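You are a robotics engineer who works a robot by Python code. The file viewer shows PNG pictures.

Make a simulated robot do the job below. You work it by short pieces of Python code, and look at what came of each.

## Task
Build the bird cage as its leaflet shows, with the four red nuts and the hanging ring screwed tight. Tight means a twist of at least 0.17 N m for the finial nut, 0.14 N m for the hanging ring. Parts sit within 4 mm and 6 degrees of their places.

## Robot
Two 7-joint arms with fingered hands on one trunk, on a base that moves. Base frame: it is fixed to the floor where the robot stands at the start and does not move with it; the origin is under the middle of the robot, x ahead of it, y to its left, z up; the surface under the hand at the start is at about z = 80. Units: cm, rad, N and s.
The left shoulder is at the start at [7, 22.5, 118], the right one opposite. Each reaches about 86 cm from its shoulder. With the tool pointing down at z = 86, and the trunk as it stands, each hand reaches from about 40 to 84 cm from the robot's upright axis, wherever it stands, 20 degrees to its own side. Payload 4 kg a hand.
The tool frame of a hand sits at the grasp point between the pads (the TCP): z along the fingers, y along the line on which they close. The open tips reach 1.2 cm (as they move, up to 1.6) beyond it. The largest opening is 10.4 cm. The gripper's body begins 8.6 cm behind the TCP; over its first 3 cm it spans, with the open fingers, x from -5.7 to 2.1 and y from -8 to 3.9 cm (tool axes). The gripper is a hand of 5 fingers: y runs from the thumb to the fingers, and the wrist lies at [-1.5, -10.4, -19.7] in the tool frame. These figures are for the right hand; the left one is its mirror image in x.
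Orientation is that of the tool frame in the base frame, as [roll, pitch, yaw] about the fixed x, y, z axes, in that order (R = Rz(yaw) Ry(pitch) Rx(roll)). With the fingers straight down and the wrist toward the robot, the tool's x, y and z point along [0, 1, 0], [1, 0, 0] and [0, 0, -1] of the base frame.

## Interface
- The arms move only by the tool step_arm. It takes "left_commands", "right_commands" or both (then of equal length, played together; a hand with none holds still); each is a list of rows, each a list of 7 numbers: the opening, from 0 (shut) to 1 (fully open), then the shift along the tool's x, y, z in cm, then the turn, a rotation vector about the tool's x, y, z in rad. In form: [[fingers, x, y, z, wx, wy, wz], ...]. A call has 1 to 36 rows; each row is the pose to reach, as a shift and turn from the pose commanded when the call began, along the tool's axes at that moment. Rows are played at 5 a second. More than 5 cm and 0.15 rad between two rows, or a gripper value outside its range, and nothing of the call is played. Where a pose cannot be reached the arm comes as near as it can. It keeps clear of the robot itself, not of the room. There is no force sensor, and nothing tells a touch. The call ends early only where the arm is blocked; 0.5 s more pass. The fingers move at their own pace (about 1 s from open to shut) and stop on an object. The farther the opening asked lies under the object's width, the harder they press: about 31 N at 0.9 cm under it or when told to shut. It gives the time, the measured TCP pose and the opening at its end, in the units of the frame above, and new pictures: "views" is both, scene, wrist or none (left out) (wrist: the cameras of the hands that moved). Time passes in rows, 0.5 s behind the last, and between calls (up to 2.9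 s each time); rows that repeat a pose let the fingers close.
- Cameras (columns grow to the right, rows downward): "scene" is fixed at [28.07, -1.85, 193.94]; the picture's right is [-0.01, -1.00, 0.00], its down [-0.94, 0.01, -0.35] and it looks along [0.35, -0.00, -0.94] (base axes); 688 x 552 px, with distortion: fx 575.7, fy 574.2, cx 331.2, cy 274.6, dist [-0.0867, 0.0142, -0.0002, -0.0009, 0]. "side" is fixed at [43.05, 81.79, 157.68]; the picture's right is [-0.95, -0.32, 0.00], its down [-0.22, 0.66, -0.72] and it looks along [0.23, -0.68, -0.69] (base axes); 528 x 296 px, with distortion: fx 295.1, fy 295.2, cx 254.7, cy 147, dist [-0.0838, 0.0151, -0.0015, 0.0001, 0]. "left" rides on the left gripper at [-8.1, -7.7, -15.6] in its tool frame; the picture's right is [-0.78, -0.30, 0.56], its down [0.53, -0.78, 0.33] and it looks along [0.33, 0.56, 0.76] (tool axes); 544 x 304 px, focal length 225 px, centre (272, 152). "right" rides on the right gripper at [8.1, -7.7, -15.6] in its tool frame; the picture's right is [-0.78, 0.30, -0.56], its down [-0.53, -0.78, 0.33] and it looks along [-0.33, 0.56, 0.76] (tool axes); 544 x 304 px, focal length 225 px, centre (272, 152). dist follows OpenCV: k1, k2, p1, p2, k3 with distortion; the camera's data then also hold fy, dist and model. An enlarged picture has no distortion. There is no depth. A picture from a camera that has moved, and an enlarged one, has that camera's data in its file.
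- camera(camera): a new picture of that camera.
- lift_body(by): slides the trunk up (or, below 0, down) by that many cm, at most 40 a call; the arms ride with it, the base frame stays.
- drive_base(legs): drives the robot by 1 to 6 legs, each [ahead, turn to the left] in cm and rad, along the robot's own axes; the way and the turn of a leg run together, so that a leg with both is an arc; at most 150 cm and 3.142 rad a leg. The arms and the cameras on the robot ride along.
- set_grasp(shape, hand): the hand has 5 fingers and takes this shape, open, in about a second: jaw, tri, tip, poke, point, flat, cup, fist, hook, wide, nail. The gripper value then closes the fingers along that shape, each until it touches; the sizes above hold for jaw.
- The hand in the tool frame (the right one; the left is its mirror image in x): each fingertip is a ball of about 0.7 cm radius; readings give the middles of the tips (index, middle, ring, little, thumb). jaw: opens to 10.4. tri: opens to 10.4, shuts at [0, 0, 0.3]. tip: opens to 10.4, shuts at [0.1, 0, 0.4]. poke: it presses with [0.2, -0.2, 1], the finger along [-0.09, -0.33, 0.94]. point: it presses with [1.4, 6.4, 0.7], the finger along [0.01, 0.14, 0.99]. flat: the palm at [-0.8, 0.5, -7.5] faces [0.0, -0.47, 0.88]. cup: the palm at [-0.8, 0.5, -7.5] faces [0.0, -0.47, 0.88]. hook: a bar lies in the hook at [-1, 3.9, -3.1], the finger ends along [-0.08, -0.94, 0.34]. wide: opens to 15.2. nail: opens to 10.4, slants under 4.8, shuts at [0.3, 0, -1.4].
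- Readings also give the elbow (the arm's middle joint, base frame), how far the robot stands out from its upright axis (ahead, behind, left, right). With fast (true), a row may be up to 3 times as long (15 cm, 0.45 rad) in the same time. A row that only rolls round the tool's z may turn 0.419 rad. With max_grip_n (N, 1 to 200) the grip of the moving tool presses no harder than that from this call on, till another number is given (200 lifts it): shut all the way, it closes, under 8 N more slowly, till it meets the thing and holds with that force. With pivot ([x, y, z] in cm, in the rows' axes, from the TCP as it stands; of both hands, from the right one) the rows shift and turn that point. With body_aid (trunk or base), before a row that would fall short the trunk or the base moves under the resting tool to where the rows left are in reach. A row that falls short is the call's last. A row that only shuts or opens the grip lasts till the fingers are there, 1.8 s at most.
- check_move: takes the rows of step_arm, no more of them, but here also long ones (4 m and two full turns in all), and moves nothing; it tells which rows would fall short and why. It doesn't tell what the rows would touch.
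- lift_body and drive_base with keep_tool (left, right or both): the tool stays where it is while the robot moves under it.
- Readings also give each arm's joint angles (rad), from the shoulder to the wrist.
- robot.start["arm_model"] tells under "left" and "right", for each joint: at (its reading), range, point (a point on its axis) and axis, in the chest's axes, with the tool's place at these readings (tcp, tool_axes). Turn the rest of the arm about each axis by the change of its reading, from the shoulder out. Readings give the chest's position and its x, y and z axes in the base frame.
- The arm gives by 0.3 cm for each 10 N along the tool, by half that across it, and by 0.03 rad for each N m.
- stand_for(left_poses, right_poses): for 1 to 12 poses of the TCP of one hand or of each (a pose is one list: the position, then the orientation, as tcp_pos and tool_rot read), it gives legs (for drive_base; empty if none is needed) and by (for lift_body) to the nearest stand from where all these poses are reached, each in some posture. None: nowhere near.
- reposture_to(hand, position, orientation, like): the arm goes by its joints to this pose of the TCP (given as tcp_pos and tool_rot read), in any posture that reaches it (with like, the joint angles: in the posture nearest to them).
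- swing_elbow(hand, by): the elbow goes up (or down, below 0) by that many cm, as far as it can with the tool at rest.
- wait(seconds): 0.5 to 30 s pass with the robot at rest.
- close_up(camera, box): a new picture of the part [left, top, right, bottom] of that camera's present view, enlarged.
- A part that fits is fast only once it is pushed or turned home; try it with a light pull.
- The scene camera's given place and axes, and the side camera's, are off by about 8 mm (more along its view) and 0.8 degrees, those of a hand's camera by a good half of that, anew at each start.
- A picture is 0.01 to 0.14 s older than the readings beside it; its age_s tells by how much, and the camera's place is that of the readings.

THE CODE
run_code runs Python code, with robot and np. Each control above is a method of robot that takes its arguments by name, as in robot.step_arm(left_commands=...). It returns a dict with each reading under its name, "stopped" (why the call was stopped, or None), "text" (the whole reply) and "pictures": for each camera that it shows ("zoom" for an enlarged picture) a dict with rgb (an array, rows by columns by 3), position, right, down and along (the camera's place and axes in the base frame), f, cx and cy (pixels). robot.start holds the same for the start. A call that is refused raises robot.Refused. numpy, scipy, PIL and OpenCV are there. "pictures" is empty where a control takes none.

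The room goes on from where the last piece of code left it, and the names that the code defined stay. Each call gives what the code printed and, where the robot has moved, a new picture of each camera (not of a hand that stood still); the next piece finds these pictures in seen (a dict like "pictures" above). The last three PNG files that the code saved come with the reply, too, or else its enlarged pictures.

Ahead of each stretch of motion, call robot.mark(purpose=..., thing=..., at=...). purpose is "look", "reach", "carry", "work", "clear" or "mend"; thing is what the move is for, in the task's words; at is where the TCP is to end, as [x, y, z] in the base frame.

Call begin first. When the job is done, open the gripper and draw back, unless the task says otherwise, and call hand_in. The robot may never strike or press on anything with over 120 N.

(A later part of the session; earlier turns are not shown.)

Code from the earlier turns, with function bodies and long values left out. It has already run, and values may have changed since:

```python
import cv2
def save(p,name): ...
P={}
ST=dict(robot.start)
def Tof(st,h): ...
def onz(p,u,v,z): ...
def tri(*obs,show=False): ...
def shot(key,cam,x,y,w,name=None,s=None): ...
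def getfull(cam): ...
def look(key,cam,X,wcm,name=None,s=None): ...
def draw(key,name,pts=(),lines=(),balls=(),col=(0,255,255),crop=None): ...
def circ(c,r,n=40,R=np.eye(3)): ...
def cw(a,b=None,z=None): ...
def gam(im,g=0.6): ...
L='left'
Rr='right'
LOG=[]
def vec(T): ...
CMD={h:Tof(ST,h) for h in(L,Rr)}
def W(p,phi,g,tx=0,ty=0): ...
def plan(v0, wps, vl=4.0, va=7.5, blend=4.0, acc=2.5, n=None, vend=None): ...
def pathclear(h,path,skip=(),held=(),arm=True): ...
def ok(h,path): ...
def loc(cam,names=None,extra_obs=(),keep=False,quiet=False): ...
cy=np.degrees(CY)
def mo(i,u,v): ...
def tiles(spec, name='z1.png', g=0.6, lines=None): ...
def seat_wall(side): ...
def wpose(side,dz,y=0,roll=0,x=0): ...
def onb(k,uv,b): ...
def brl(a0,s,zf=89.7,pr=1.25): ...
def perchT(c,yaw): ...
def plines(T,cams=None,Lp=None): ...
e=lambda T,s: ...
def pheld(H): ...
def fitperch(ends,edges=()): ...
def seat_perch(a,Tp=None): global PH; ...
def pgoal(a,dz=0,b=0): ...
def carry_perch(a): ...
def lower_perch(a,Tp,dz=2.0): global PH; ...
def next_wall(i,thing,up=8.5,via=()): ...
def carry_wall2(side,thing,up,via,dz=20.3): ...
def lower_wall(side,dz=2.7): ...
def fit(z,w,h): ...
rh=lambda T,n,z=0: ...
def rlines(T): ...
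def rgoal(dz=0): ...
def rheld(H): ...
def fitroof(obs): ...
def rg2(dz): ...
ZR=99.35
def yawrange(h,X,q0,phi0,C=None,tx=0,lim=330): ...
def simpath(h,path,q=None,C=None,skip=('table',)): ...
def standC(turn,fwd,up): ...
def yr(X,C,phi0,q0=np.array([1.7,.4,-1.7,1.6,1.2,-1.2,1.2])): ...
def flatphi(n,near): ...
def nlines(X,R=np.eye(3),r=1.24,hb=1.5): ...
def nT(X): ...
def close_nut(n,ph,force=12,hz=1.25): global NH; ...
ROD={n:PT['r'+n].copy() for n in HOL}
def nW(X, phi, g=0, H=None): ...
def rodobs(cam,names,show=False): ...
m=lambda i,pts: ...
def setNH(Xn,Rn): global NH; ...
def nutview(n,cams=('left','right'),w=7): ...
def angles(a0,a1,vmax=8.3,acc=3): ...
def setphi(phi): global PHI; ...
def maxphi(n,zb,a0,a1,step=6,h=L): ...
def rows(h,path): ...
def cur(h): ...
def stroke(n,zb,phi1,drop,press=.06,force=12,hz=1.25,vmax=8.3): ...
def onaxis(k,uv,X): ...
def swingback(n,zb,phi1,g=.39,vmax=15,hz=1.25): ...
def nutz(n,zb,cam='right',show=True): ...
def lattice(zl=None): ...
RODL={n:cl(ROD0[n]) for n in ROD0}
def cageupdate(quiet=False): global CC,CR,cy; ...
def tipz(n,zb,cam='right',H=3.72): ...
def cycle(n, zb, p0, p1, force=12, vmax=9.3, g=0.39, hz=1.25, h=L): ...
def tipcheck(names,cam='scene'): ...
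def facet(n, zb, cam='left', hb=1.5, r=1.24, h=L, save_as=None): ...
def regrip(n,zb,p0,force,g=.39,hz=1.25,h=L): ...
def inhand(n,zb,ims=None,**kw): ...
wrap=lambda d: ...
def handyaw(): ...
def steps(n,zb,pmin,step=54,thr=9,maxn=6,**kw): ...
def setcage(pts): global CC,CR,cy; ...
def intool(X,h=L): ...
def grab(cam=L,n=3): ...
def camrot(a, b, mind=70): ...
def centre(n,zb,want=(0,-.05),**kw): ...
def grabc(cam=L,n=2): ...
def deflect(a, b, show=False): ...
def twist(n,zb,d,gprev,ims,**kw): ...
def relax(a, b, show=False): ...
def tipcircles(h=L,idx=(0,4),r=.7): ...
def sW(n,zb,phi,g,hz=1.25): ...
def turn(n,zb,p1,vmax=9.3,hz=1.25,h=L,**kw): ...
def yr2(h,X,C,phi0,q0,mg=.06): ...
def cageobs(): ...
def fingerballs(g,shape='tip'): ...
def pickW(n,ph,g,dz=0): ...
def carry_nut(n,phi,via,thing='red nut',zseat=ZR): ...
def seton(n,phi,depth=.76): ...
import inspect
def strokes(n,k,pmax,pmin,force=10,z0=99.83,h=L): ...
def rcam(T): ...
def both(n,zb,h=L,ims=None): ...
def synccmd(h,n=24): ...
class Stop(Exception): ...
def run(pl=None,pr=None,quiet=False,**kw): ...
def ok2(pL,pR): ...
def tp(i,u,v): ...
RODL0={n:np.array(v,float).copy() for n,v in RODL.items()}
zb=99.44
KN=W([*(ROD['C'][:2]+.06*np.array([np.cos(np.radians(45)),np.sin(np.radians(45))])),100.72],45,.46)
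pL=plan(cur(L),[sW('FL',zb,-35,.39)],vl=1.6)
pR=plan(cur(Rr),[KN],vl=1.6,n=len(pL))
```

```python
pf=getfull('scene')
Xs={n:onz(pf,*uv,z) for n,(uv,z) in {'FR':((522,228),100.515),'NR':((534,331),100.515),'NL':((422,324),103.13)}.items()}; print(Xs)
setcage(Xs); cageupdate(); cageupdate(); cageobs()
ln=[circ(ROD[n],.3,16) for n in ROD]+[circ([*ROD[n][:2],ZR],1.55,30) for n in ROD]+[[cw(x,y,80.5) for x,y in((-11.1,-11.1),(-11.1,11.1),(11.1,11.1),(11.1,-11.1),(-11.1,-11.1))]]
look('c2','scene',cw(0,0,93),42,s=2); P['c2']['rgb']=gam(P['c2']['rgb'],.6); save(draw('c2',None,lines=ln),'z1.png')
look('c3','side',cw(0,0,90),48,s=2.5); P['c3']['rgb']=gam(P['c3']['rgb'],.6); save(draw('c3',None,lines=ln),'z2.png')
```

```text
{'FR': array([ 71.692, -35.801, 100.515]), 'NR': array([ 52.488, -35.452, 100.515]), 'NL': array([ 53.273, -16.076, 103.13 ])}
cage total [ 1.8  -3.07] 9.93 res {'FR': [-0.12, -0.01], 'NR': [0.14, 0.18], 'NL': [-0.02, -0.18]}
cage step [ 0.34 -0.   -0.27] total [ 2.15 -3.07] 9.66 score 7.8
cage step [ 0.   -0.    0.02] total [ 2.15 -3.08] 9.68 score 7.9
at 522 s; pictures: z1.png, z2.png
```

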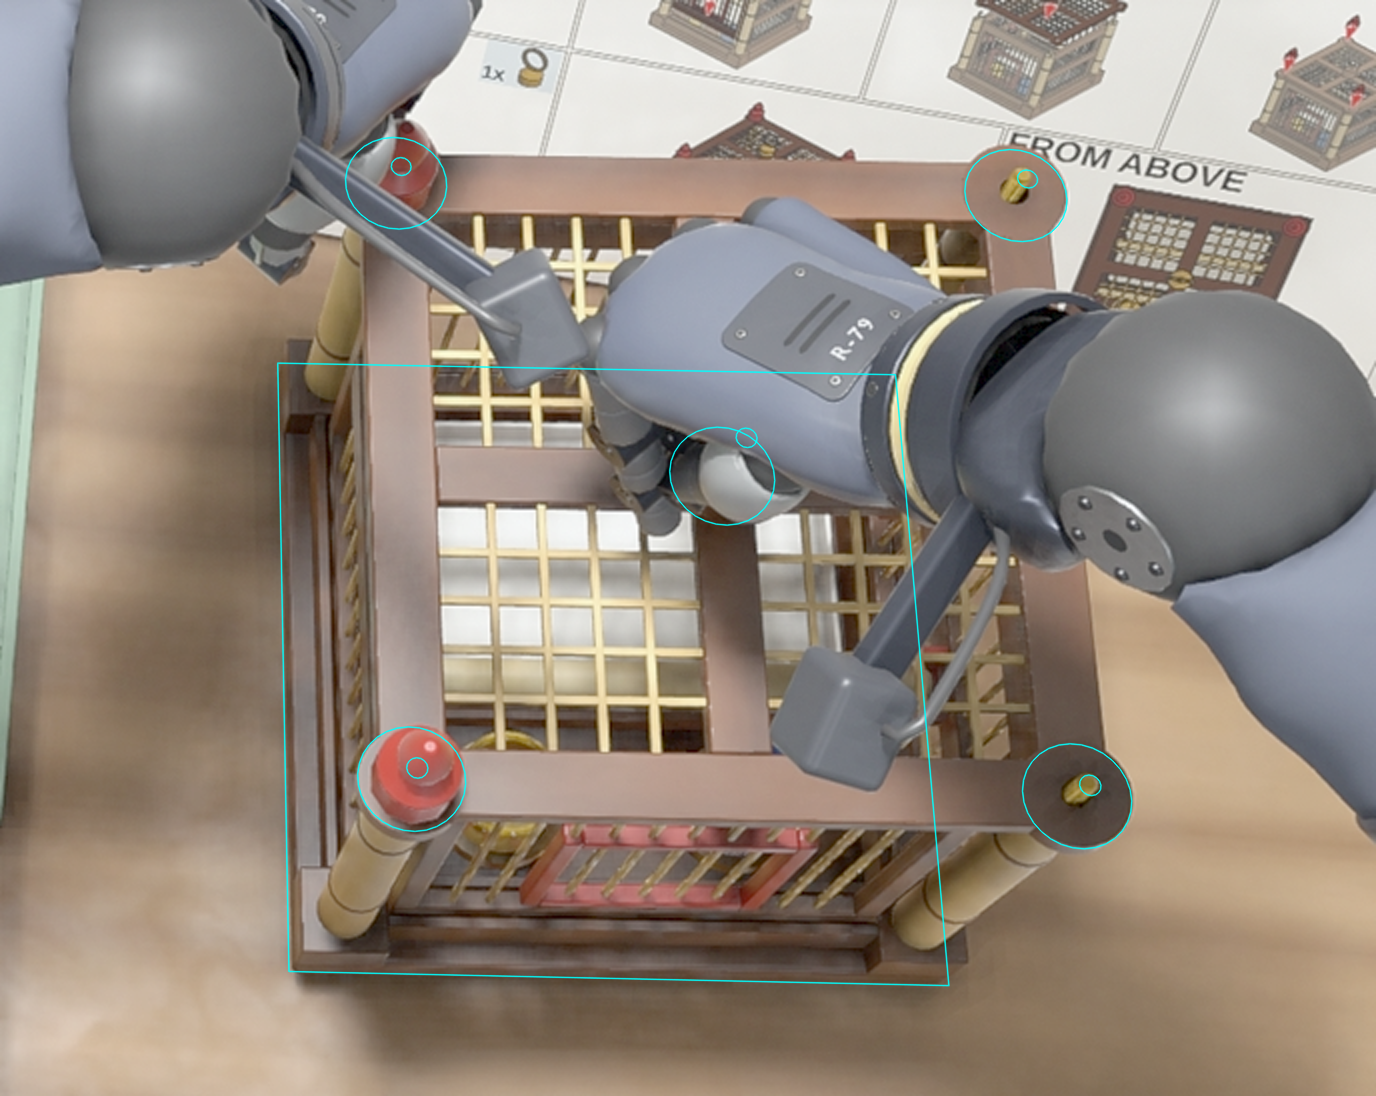

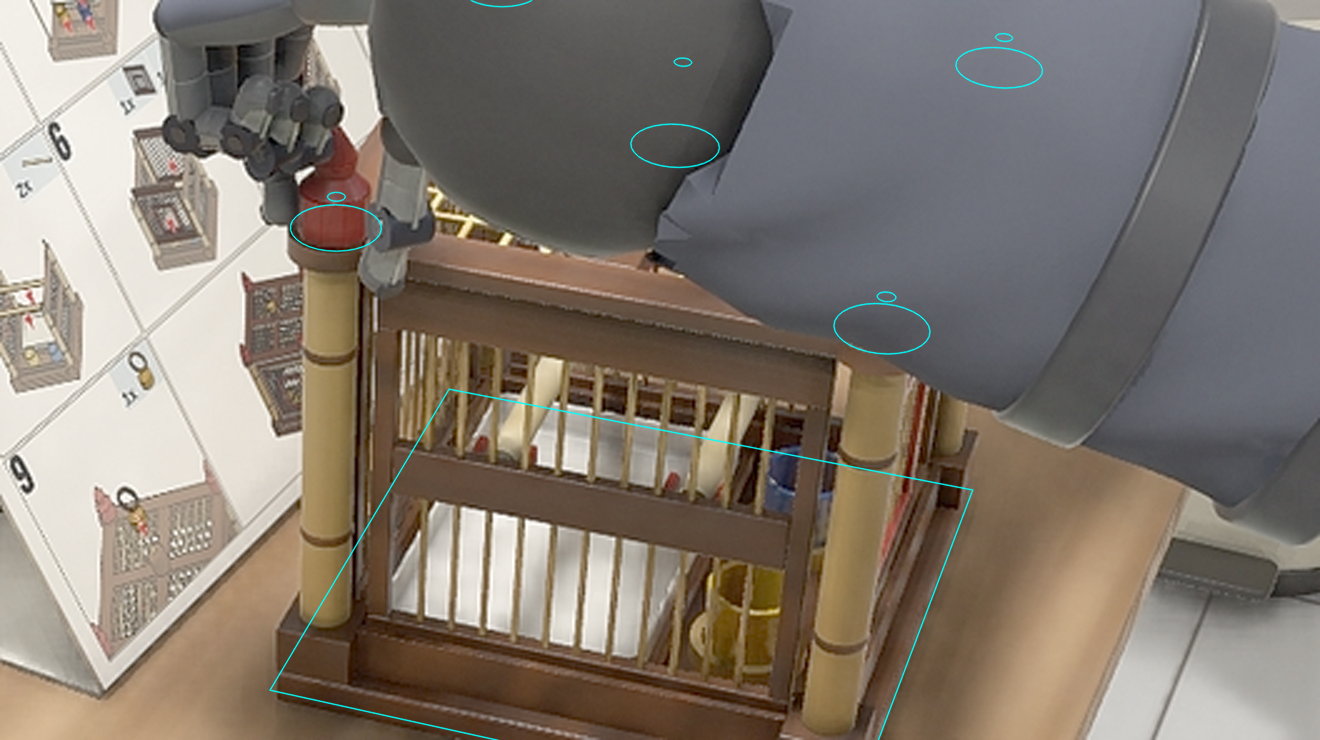

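```python
last=None
for l in LOG:
    t=l['time_s']
    if t>255 and t<426:
        f=l['left_fingertips']; s=(round(t,1),l['left_shape'],vec(Tof(l,L)).round(2)[:4].tolist(),l['left_opening'],f[0],f[1] if l['left_shape']!='tip' else '',f[4])
        if s!=last: print(*s)
        last=s
```

```text
255.1 tri [69.89, -25.03, 97.32, -8.07] 2.04 [-0.92, 1.65, 0.4] [0.88, 1.72, 0.31] [0.05, -1.82, 0.27]
259.9 tri [76.33, 39.15, 86.6, -5.55] 4.16 [-0.92, 2.81, 0.43] [0.95, 2.91, 0.38] [0.03, -2.91, 0.26]
262.7 tri [76.29, 39.22, 83.01, -5.66] 1.84 [-0.95, 1.58, 0.4] [0.95, 1.56, 0.34] [-0.06, -1.92, 0.17]
264.2 tri [76.34, 39.22, 88.24, -5.55] 1.79 [-0.95, 1.58, 0.4] [0.94, 1.39, 0.32] [0.03, -2.0, 0.28]
270.0 tri [60.63, -22.92, 103.78, -11.39] 1.74 [-0.95, 1.58, 0.4] [0.89, 1.44, 0.39] [0.0, -1.93, 0.23]
271.4 tri [60.92, -22.99, 102.89, -13.22] 1.7 [-0.78, 1.53, 0.4] [0.87, 1.52, 0.43] [0.0, -1.93, 0.23]
272.8 tri [60.84, -23.06, 102.11, -13.17] 1.7 [-0.78, 1.53, 0.4] [0.87, 1.52, 0.43] [0.0, -1.93, 0.23]
275.9 tri [60.85, -22.93, 100.76, -13.17] 4.05 [-0.9, 2.72, 0.37] [0.92, 2.67, 0.37] [0.06, -2.98, 0.37]
279.6 tri [51.59, 13.31, 86.05, -66.51] 3.91 [-0.92, 2.7, 0.4] [0.92, 2.67, 0.37] [0.01, -2.76, 0.27]
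282.3 tri [51.6, 13.11, 82.12, -66.91] 1.72 [-0.89, 1.41, 0.35] [0.83, 1.59, 0.38] [-0.01, -1.65, 0.25]
287.0 tri [53.23, -11.65, 102.53, 55.07] 1.58 [-0.91, 1.32, 0.38] [0.81, 1.53, 0.44] [-0.01, -1.65, 0.25]
288.6 tri [53.18, -11.99, 101.64, 55.02] 1.58 [-0.91, 1.32, 0.38] [0.81, 1.53, 0.44] [-0.01, -1.65, 0.25]
293.7 tri [53.15, -11.6, 101.39, -122.03] 1.46 [-0.77, 1.48, 0.39] [1.0, 1.57, 0.38] [0.06, -1.55, 0.32]
297.7 tri [53.56, -11.89, 101.26, 105.96] 1.46 [-0.75, 1.26, 0.35] [1.0, 1.57, 0.38] [0.06, -1.55, 0.32]
304.9 tri [53.35, -11.77, 101.24, 69.97] 4.01 [-0.92, 2.82, 0.38] [0.87, 2.68, 0.32] [-0.01, -2.98, 0.27]
313.6 tri [53.16, -11.8, 100.95, 162.23] 1.53 [-1.02, 1.21, 0.48] [0.89, 1.33, 0.28] [-0.15, -1.72, 0.27]
314.3 tri [53.2, -11.79, 100.98, 159.93] 1.47 [-0.95, 1.28, 0.54] [0.88, 1.37, 0.44] [-0.15, -1.72, 0.27]
319.6 tri [53.17, -11.83, 101.0, 52.04] 3.96 [-0.93, 2.62, 0.42] [0.81, 2.82, 0.46] [0.0, -2.82, 0.32]
328.3 tri [53.12, -11.82, 100.9, 139.02] 1.64 [-0.81, 1.52, 0.3] [0.96, 1.36, 0.43] [-0.03, -1.67, 0.27]
329.2 tri [53.16, -11.88, 100.94, 132.03] 1.64 [-0.81, 1.52, 0.3] [0.96, 1.36, 0.43] [-0.03, -1.67, 0.27]
335.9 tri [53.19, -11.54, 100.85, 60.11] 4.1 [-0.89, 2.71, 0.42] [0.92, 2.79, 0.36] [-0.04, -2.93, 0.27]
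344.8 tri [53.2, -11.62, 100.8, 152.43] 1.6 [-0.82, 1.35, 0.42] [0.92, 1.37, 0.38] [0.0, -1.84, 0.31]
345.9 tri [53.21, -11.62, 100.8, 138.16] 1.6 [-0.82, 1.35, 0.42] [0.92, 1.37, 0.38] [0.0, -1.84, 0.31]
353.7 tri [53.23, -11.43, 100.82, 65.96] 2.0 [-0.87, 1.71, 0.42] [0.89, 1.38, 0.31] [0.04, -2.08, 0.31]
361.2 tri [53.13, -11.52, 100.72, 126.02] 1.8 [-0.88, 1.35, 0.41] [0.89, 1.38, 0.31] [-0.01, -1.78, 0.19]
369.4 tri [53.15, -11.41, 100.79, 65.73] 1.69 [-0.9, 1.22, 0.42] [0.93, 1.35, 0.36] [-0.1, -1.81, 0.28]
376.8 tri [53.17, -11.39, 100.77, 125.9] 1.49 [-0.9, 1.22, 0.42] [0.88, 1.41, 0.45] [-0.1, -1.81, 0.28]
384.8 tri [53.27, -11.37, 100.6, 56.73] 1.69 [-0.81, 1.38, 0.4] [0.91, 1.33, 0.45] [0.02, -1.66, 0.34]
386.8 tri [53.26, -11.33, 100.61, 2.82] 1.5 [-1.04, 1.38, 0.41] [0.91, 1.13, 0.29] [-0.21, -1.62, 0.37]
388.7 tri [53.28, -11.34, 100.62, -14.6] 1.52 [-0.83, 1.44, 0.37] [1.01, 1.27, 0.43] [-0.07, -1.6, 0.2]
390.0 tri [53.42, -11.35, 100.81, -32.65] 1.5 [-0.83, 1.44, 0.37] [0.85, 1.15, 0.48] [0.05, -1.57, 0.24]
391.8 tri [53.44, -11.48, 100.78, -82.78] 0.79 [-0.97, 1.56, 0.54] [0.88, 0.28, 0.19] [0.45, -0.9, 0.12]
393.5 tri [53.27, -11.57, 100.79, -132.97] 0.25 [-0.78, 0.56, 0.24] [0.9, 0.41, 0.2] [-0.09, -0.01, -0.11]
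396.8 tri [52.09, -9.63, 100.58, -109.14] 4.36 [-0.82, 2.87, 0.35] [0.96, 2.88, 0.36] [0.02, -2.91, 0.37]
398.7 tri [51.69, -9.76, 100.69, -109.14] 1.05 [-0.87, 0.72, 0.48] [0.85, 1.27, 0.34] [-0.15, -1.61, 0.26]
400.0 tri [51.69, -9.79, 100.64, -119.22] 0.8 [-0.72, 0.58, 0.4] [0.55, 1.24, 0.41] [-0.47, -1.31, 0.23]
401.6 tri [51.93, -9.8, 100.65, -119.05] 4.27 [-0.83, 2.77, 0.31] [0.85, 2.81, 0.38] [-0.01, -2.87, 0.28]
402.5 tri [51.9, -9.89, 101.66, -108.91] 4.29 [-0.83, 2.77, 0.31] [0.85, 2.81, 0.38] [-0.01, -2.87, 0.28]
403.4 tip [51.86, -9.89, 101.65, -109.25] 9.3 [0.0, 5.77, 0.22]  [-0.02, -5.89, 0.16]
405.3 tip [51.88, -9.91, 101.66, -109.25] 3.8 [-0.13, 2.56, 0.37]  [-0.1, -2.81, 0.24]
407.3 tip [52.38, -9.67, 100.57, -106.16] 1.94 [-0.1, 1.24, 0.27]  [-0.03, -1.63, 0.25]
409.0 tip [52.34, -9.84, 100.63, -123.69] 1.1 [-0.11, 1.11, 0.44]  [-0.45, -1.19, 0.12]
410.6 tip [52.21, -9.79, 100.56, -123.86] 4.39 [-0.05, 2.86, 0.37]  [-0.03, -3.04, 0.29]
415.1 tip [68.02, 25.91, 86.03, -12.42] 3.76 [0.02, 2.62, 0.47]  [-0.02, -2.69, 0.26]
419.4 tip [67.93, 26.06, 82.01, 59.77] 1.88 [0.05, 1.49, 0.4]  [0.01, -1.76, 0.33]
423.7 tip [70.16, -13.21, 102.45, 71.8] 1.83 [0.05, 1.49, 0.4]  [0.01, -1.76, 0.33]
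425.5 tip [70.09, -13.22, 100.85, 71.86] 1.82 [0.05, 1.49, 0.4]  [0.01, -1.76, 0.33]
at 522 s; pictures: none, as the robot has not moved
```

```python
cl_,cr0=cur(L),cur(Rr)
print('nut in left tool',(np.linalg.inv(CMD[L])@[*ROD['FL'],1]).round(2),'knob in right tool',(np.linalg.inv(CMD[Rr])@[*ROD['C'],1]).round(2))
phR=cy+90
def stopW(h,xc,gap,z=96.8,g=.55,back=4.75,tx=0):
    s=-1 if h==Rr else 1
    return W(cw(xc,s*(10.6+back+gap),z),cy-s*90,g,tx)
v=stopW(Rr,0,1.2); top=v.copy(); top[2]=104.5
a=cr0.copy(); a[2]=104.6
pR=np.vstack([[cr0+[0,0,d,0,0,0,0] for d in(.6,1.9,3.3)],plan(a,[top,v],vl=3,va=7.5,blend=2.5,acc=1.5)])
a=cl_.copy(); a[2]=104.9; a[:2]-=.3*np.array([np.cos(np.radians(-35)),np.sin(np.radians(-35))])
Xn=ROD['FL']+CR@[0,2.7,0]; b=W([*Xn[:2],104.9],-25,.39)
pL=plan(cl_,[a,b],vl=1.6,blend=.6)
pathclear(Rr,pR[3:],skip=['table']); print(simpath(Rr,pR)); print(pR.round(1)); print(pL.round(1)); print(ok2(pL,pR))
print(ok(Rr,[stopW(Rr,0,-2.7)]))
```

```text
nut in left tool [-1.42  1.44  0.17  1.  ] knob in right tool [-2.29 -1.17 -1.78  1.  ]
rows 10 hand (0.8, 'roof', 34, 9) arm (17.3, 'roof', 4, 9) held (99,)
(array([ 1.423,  0.588, -1.276,  0.86 ,  1.988, -1.65 , -1.541]), (np.float64(0.28), 6, 9), np.float64(0.0), np.float64(0.24))
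[[ 62.  -23.6 101.3  45.    0.    0.    0. ]
 [ 62.  -23.6 102.6  45.    0.    0.    0. ]
 [ 62.  -23.6 104.   45.    0.    0.    0. ]
 [ 62.1 -25.1 104.6  48.6   0.    0.    0. ]
 [ 62.1 -28.1 104.6  55.3   0.    0.    0.1]
 [ 62.1 -31.  104.6  62.    0.    0.    0.2]
 [ 62.2 -34.  104.5  68.7   0.    0.    0.3]
 [ 62.2 -37.  104.5  75.5   0.    0.    0.4]
 [ 62.3 -39.9 104.5  82.2   0.    0.    0.5]
 [ 62.3 -42.3 103.2  87.7   0.    0.    0.5]
 [ 62.3 -42.6 100.3  88.2   0.    0.    0.6]
 [ 62.3 -42.6  97.8  88.2   0.    0.    0.6]
 [ 62.3 -42.6  96.8  88.2   0.    0.    0.6]]
[[ 72.1 -14.9 101.1 -35.    0.    0.    0.4]
 [ 72.1 -14.9 102.1 -35.    0.    0.    0.4]
 [ 72.  -14.8 103.4 -35.    0.    0.    0.4]
 [ 72.  -14.7 104.7 -34.4   0.    0.    0.4]
 [ 72.3 -14.5 104.9 -29.4   0.    0.    0.4]
 [ 72.5 -14.3 104.9 -26.2   0.    0.    0.4]
 [ 72.6 -14.2 104.9 -25.    0.    0.    0.4]]
True
True
at 522 s; pictures: scene, side
```

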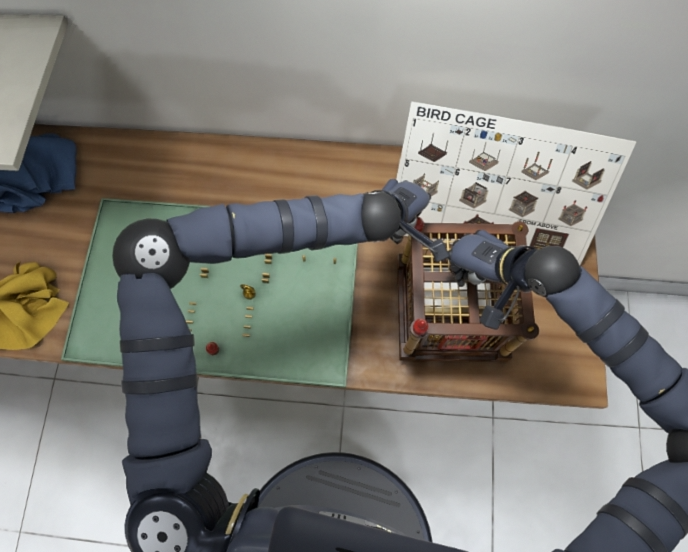

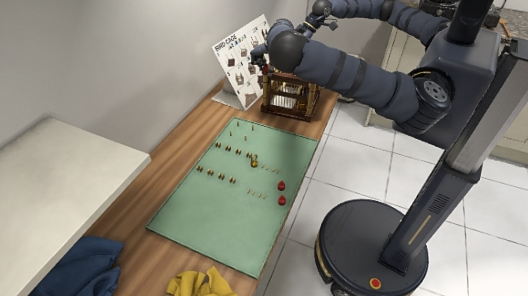

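```python
a=cr0.copy(); a[2]=105.0; top[2]=104.6
pR=np.vstack([[cr0+[0,0,d,0,0,0,0] for d in(.7,2.2,3.8)],plan(a,[top,v],vl=3,va=7.5,blend=2.5,acc=1.5)])
a=cl_.copy(); a[2]=105; a[:2]+=.4*np.array([np.cos(np.radians(30)),np.sin(np.radians(30))])
b=W([*Xn[:2],105],-27,.39); pL=plan(cl_,[a,b],vl=1.6,blend=.6)
robot.mark(purpose='mend',thing='bird cage',at=list(map(float,stopW(Rr,0,-2.7)[:3])))
if ok2(pL,pR):
    run(pL,pR,max_grip_n=10); cageupdate(); print(ST['right_fingertips'])
    ln=[circ(ROD[n],.3,16) for n in ROD]+[circ([*ROD[n][:2],ZR],1.55,30) for n in ROD]+[[cw(-8,-10.6,ZR),cw(8,-10.6,ZR)]]
    tiles([('right',cw(0,-11.5,99),12),('scene',cw(0,-11.5,99),14),('scene',cw(0,0,99),50),('right',ROD['FL'],8)],lines=ln)
```

```text
left t=524.7 tcp [ 72.73 -14.24 105.06 -27.15   0.21   0.06] err [ 0.13 -0.01  0.06  0.14  0.16 -0.15] open 3.87 elbow [54.63, 21.14, 129.97] q [2.011, 0.433, -1.977, 1.578, 1.405, -0.991, 1.073] chest z 117.71
right t=524.7 tcp [ 62.12 -42.66  96.79  87.96   0.09   0.29] err [-0.17 -0.11 -0.01 -0.08  0.29 -0.21] open 5.71 elbow [32.66, -50.11, 114.36] q [1.431, 0.606, -1.286, 0.892, 1.998, -1.646, -1.52] chest z 117.71
cage step [ 0.01 -0.01  0.01] total [ 2.16 -3.09] 9.69 score 24.5
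[[-0.02, 3.62, 0.42], [-0.86, -0.39, -4.69], [-2.49, -0.7, -5.67], [-3.57, -0.85, -6.2], [-0.03, -3.71, 0.33]]
at 525 s; pictures: scene, right, left, side, z1.png
```

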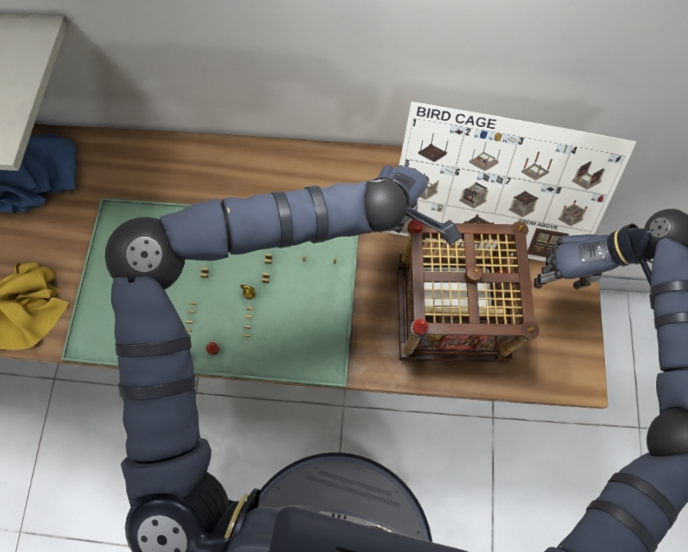

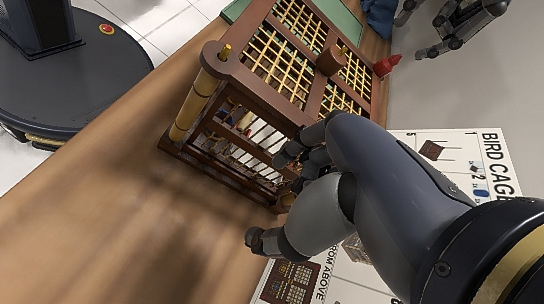

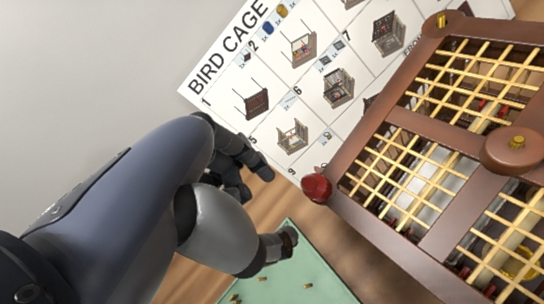

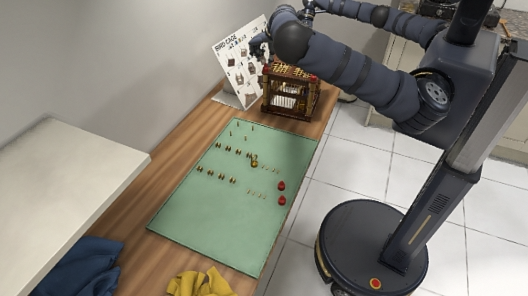

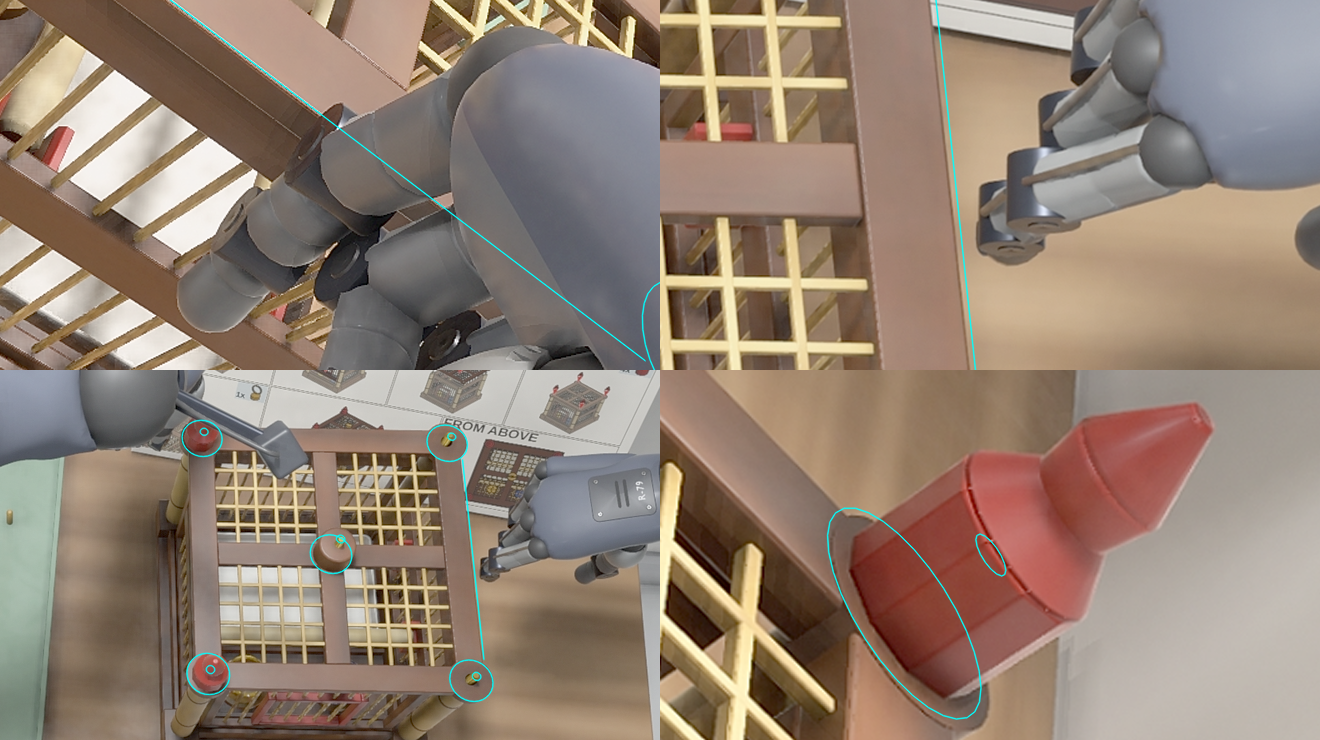

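```python
def snapbase(k): 
    shot(k+'s','side',292,120,90,None,1); shot(k+'c','scene',440,345,130,None,1)
snapbase('b0')
c=cur(Rr); d=np.r_[CR@[0,1,0],0,0,0,0]
run(pr=[c+d*s for s in(.4,.9,1.3,1.65,1.95,2.1)],max_grip_n=200); print(ST['right_fingertips'])
snapbase('b1'); 
def cagefind(dx=0,dy=0):
    global CC
    CC=CC+CR@[dx,dy,0]
    for n in ROD: ROD[n]=cw(*RODL[n])
    cageupdate(); cageobs()
cagefind(0,.7)
a=[gam(P[k]['rgb'],.6) for k in('b0s','b1s')]; b=[cv2.resize(gam(P[k]['rgb'],.6),(528,424)) for k in('b0c','b1c')]
save(np.vstack([np.hstack(a),np.hstack(b)]),'z1.png')
```

```text
right t=526.4 tcp [ 62.18 -40.72  97.08  87.9   -0.78   0.06] err [-0.18 -0.27  0.28  0.78  0.03 -0.26] open 5.27 elbow [32.5, -50.03, 114.41] q [1.419, 0.607, -1.29, 0.953, 2.012, -1.607, -1.475] chest z 118.17
[[0.03, 3.2, 0.42], [-0.86, -0.39, -4.69], [-2.48, -0.69, -5.52], [-3.71, -0.82, -6.21], [-0.03, -3.71, 0.33]]
cage step [ 0.11 -0.14  0.57] total [ 2.29 -2.53] 10.27 score 24.7
at 526 s; pictures: scene, right, side, z1.png
```

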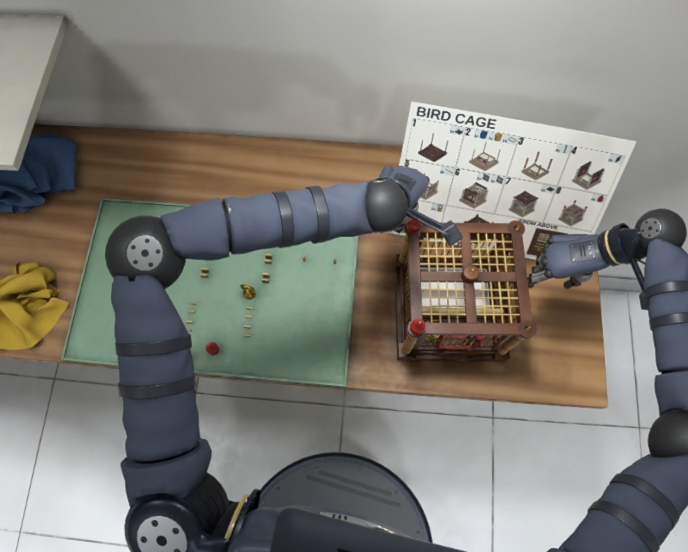

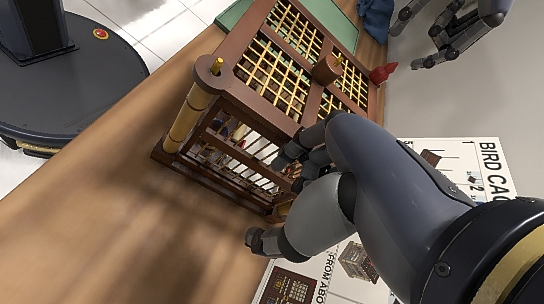

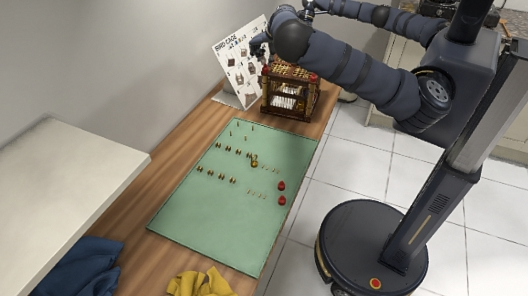

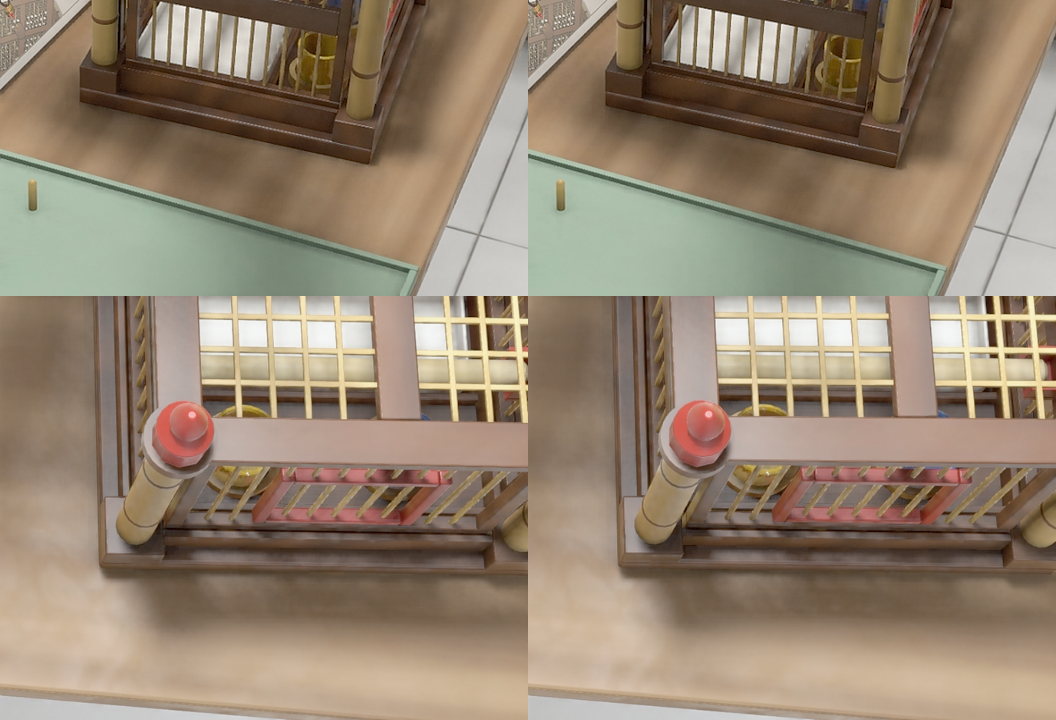

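```python
c=cur(Rr); d=np.r_[CR@[-.7,2.3,0],0,0,0,0]
run(pr=[c+d*s for s in(.12,.3,.5,.68,.84,.95,1)]); print(ST['right_fingertips'])
pf=getfull('scene'); cagefind(-.3,2.3)
ln=[circ(ROD[n],.3,16) for n in ROD]+[circ([*ROD[n][:2],ZR],1.55,30) for n in ROD]+[[cw(-8,-10.6,ZR),cw(8,-10.6,ZR)]]
X=np.array([*ROD['FL'][:2],99.44])
tiles([('scene',cw(0,-11.5,99),14),('scene',cw(0,0,99),50),('right',X+[0,0,1.5],8),('left',X+[0,0,1.5],8)],lines=ln+nlines(X))
```

```text
right t=528.1 tcp [ 61.56 -38.52  97.21  87.85  -0.78   0.06] err [-0.15 -0.38  0.41  0.78  0.03 -0.32] open 5.24 elbow [32.04, -50.29, 113.96] q [1.4, 0.63, -1.281, 1.068, 2.009, -1.564, -1.396] chest z 118.17
[[0.03, 3.2, 0.42], [-0.86, -0.39, -4.69], [-2.48, -0.69, -5.52], [-3.71, -0.82, -6.21], [-0.03, -3.71, 0.33]]
cage step [ 0.48 -0.04  0.01] total [ 2.52 -0.26] 10.28 score 24.2
at 528 s; pictures: scene, right, side, z1.png
```

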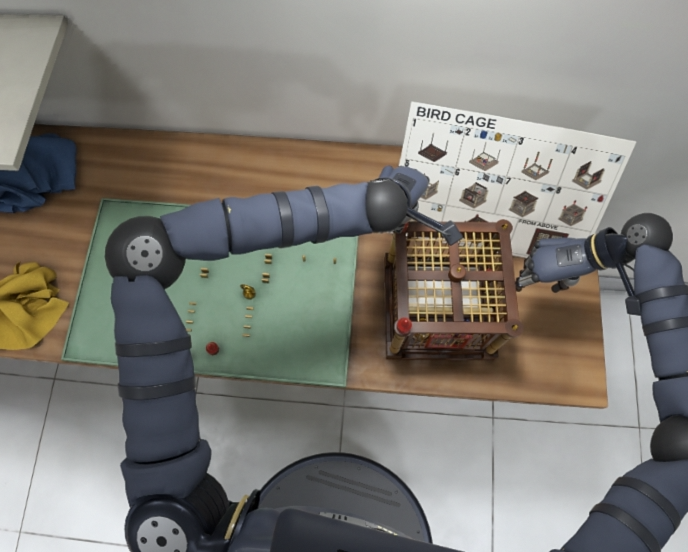

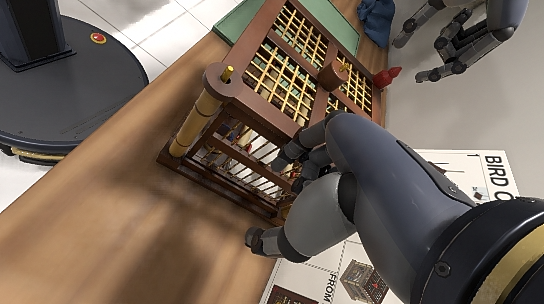

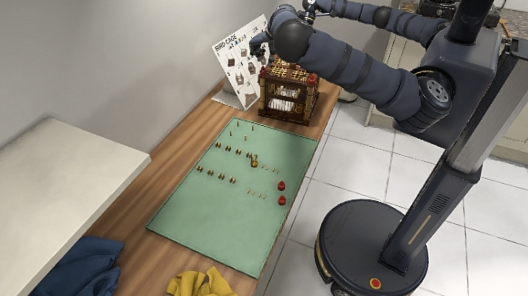

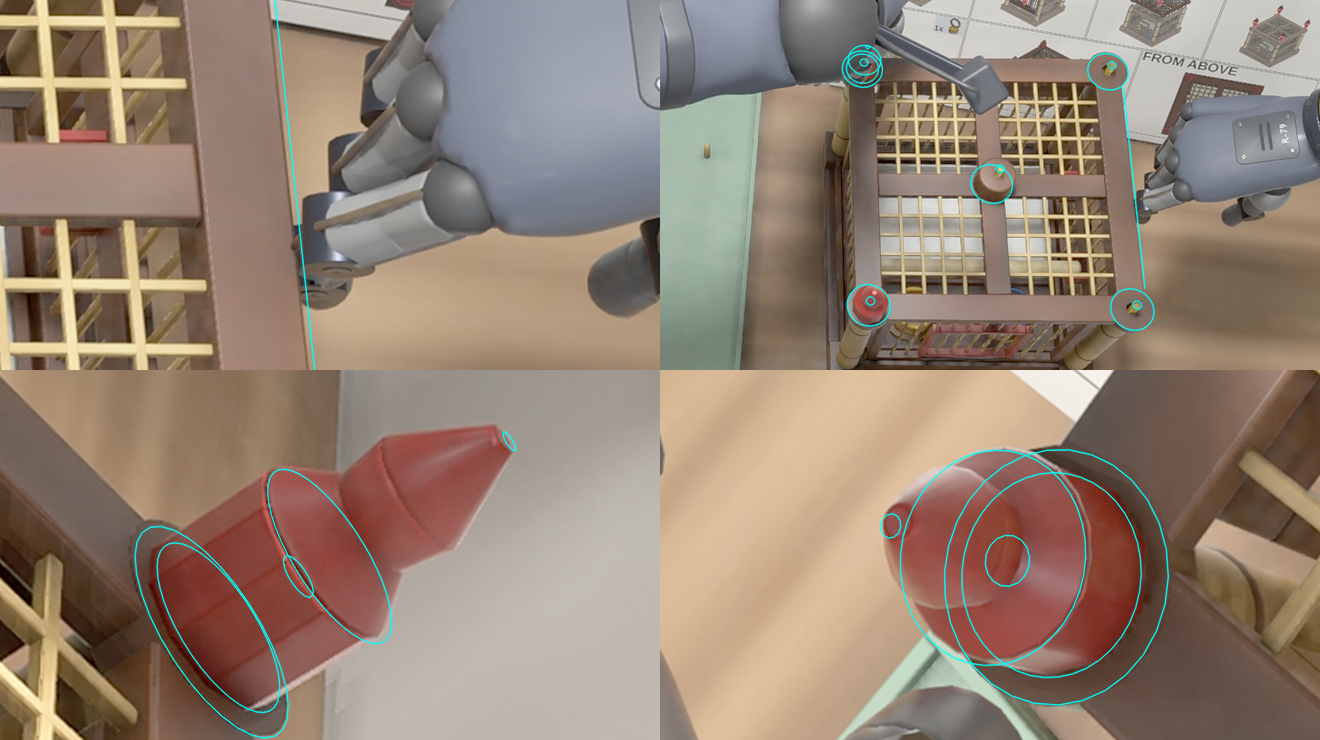

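```python
zb=99.43; ims=[]; f=facet('FL',zb,'right',save_as=ims); print(f,facet('FL',zb,'left',save_as=ims))
p0=f[0]-18+36*np.floor((96-(f[0]-18))/36); print(p0)
c=cur(L); A=angles(c[3],p0,16,2.5); n=len(A); 
pL=np.array([sW('FL',zb+(c[2]-zb-1.25)*(1-s)**2*(1+2*s),a,.39) for a,s in zip(A,np.linspace(1/n,1,n))])
first=sW('FL',c[2]-1.25,c[3],.39); pL=np.vstack([[first],pL,[sW('FL',zb,p0,0)]])
robot.mark(purpose='work',thing='red nut',at=[float(ROD['FL'][0]),float(ROD['FL'][1]),100.7])
try:
    if ok(L,pL): run(pL,max_grip_n=6); print(ST['left_fingertips']); cageupdate()
except robot.Refused as ex: print(ex)
save(np.hstack(ims),'z1.png')
```

```text
(np.float64(14.6), np.float64(0.45), [-0.04, 0.03]) (np.float64(16.4), np.float64(0.36), [0.02, -0.06])
68.6
row 3 steps farther than a row can; nothing moved
at 528 s; pictures: scene, side, z1.png
```

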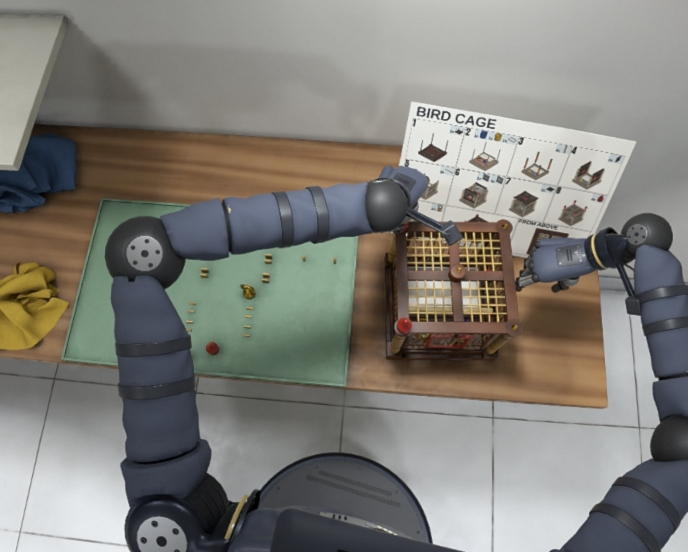

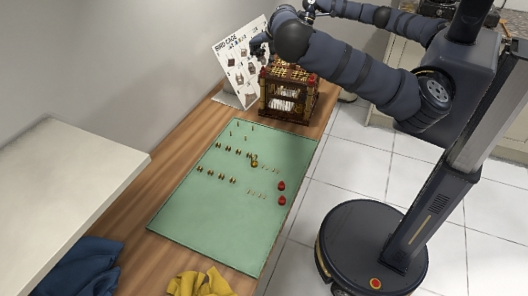

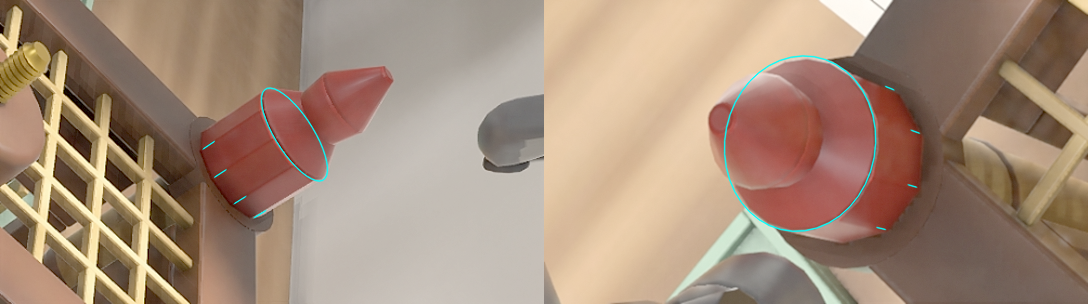

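```python
p0=69.5
A=angles(c[3],p0,8.3,2); n=len(A); S=np.clip((np.arange(n)-1)/(n-2),0,1)
pL=np.array([sW('FL',zb+(c[2]-zb-1.25)*(1-s)**2*(1+2*s),a,.39) for a,s in zip(A,S)]+[sW('FL',zb,p0,0)])
if ok(L,pL):
    run(pL,max_grip_n=6); print(ST['left_fingertips']); cageupdate()
    ims=[]; both('FL',zb,ims=ims)
    if ST['left_opening']>1.4:
        run(pl=[sW('FL',zb,a,0) for a in angles(p0,p0-90,9.3)],quiet=True); both('FL',zb,ims=ims); cageupdate()
    save(np.vstack([np.hstack(ims[i:i+2]) for i in range(0,len(ims),2)]),'z1.png')
```

```text
left t=532.7 tcp [ 72.67 -13.8  101.01  69.28  -0.09   0.  ] err [-0.1   0.12  0.33  0.09 -0.03 -0.22] open 0.65 elbow [53.76, 4.64, 124.23] q [1.791, -0.063, -1.946, 0.874, 1.536, -1.892, 2.334] chest z 117.83
[[-0.12, 1.3, 0.52], [0.74, -0.37, -4.64], [2.46, -0.71, -5.45], [3.67, -0.77, -6.2], [-0.06, -1.57, 0.4]]
cage step [ 0.22  0.34 -2.02] total [2.74 0.08] 8.25 score 15.7
phi 70 own (np.float64(0.6), np.float64(0.05), [0.14, 0.01]) other (np.float64(13.4), np.float64(0.16), [0.15, -0.23]) inhand 3.1 15.9 err [-0.1   0.12  0.33  0.09 -0.03 -0.22] [[-0.12, 1.3], [-0.06, -1.57]]
at 534 s; pictures: scene, right, left, side, z1.png
```

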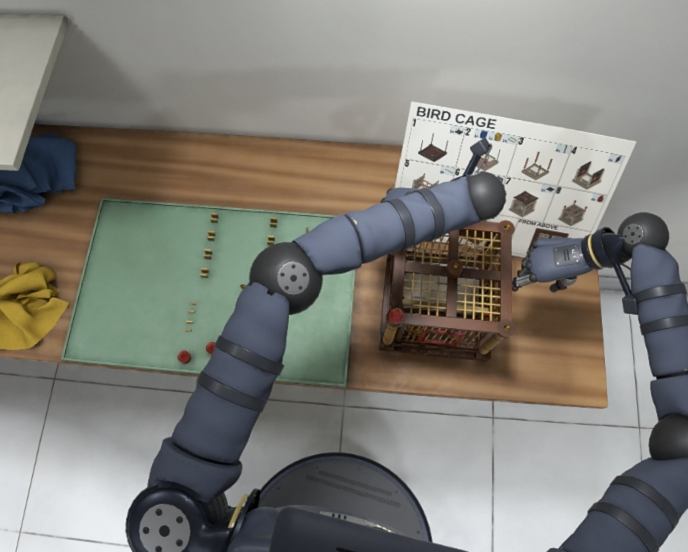

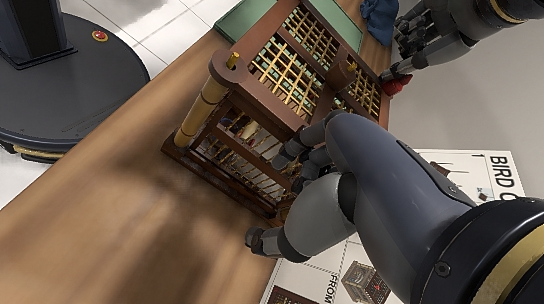

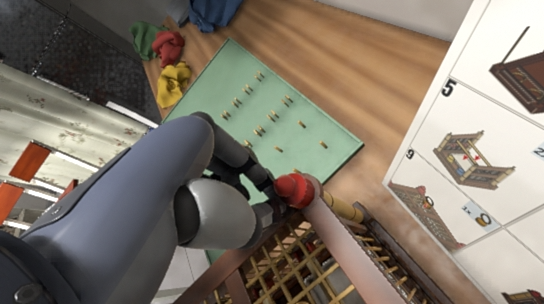

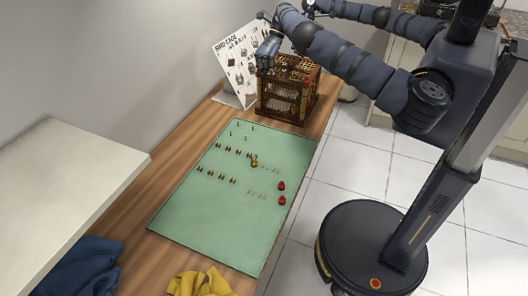

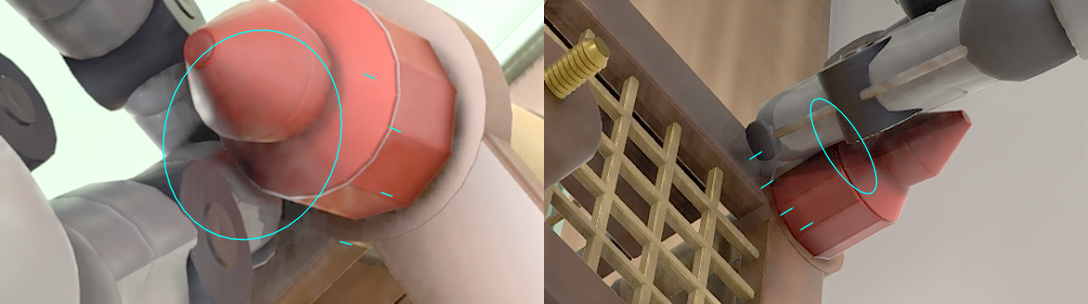

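```python
r=robot.camera(camera='left'); print({k:r[k] for k in r if k not in('pictures','text')}); print(r['text'][:600])
pf=getfull('scene')
Xs={n:onz(pf,*uv,z) for n,(uv,z) in {'FR':((509,227),100.515),'NR':((508.5,325),100.515),'NL':((395.5,313.5),103.13)}.items()}; print(Xs)
setcage(Xs); cageupdate(); cageupdate(); cageobs()
ln=[circ(ROD[n],.3,16) for n in ROD]+[circ([*ROD[n][:2],ZR],1.55,30) for n in ROD]+[[cw(x,y,80.5) for x,y in((-11.1,-11.1),(-11.1,11.1),(11.1,11.1),(11.1,-11.1),(-11.1,-11.1))]]
look('c2','scene',cw(0,0,93),42,s=2); P['c2']['rgb']=gam(P['c2']['rgb'],.6); save(draw('c2',None,lines=ln),'z1.png')
look('c3','side',cw(3,3,92),48,s=2.5); P['c3']['rgb']=gam(P['c3']['rgb'],.6); save(draw('c3',None,lines=ln),'z2.png')
X=np.array([*ROD['FL'][:2],99.44]); tiles([('right',X+[0,0,1.5],9),('left',X+[0,0,1],9),('side',X+[0,0,1],12),('right',cw(0,-11,98),12)],name='z3.png')
```

```text
{'stopped': None, 'taken': ''}
taken
{'FR': array([ 71.908, -33.44 , 100.515]), 'NR': array([ 53.609, -31.195, 100.515]), 'NL': array([ 55.124, -11.812, 103.13 ])}
cage total [3.11 0.28] 5.31 res {'FR': [0.14, 0.28], 'NR': [-0.39, 0.1], 'NL': [0.25, -0.38]}
cage step [ 0.17 -0.09 -0.45] total [3.27 0.19] 4.86 score 14.7
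cage step [-0.   -0.    0.01] total [3.27 0.18] 4.87 score 14.5
at 534 s; pictures: z1.png, z2.png, z3.png
```

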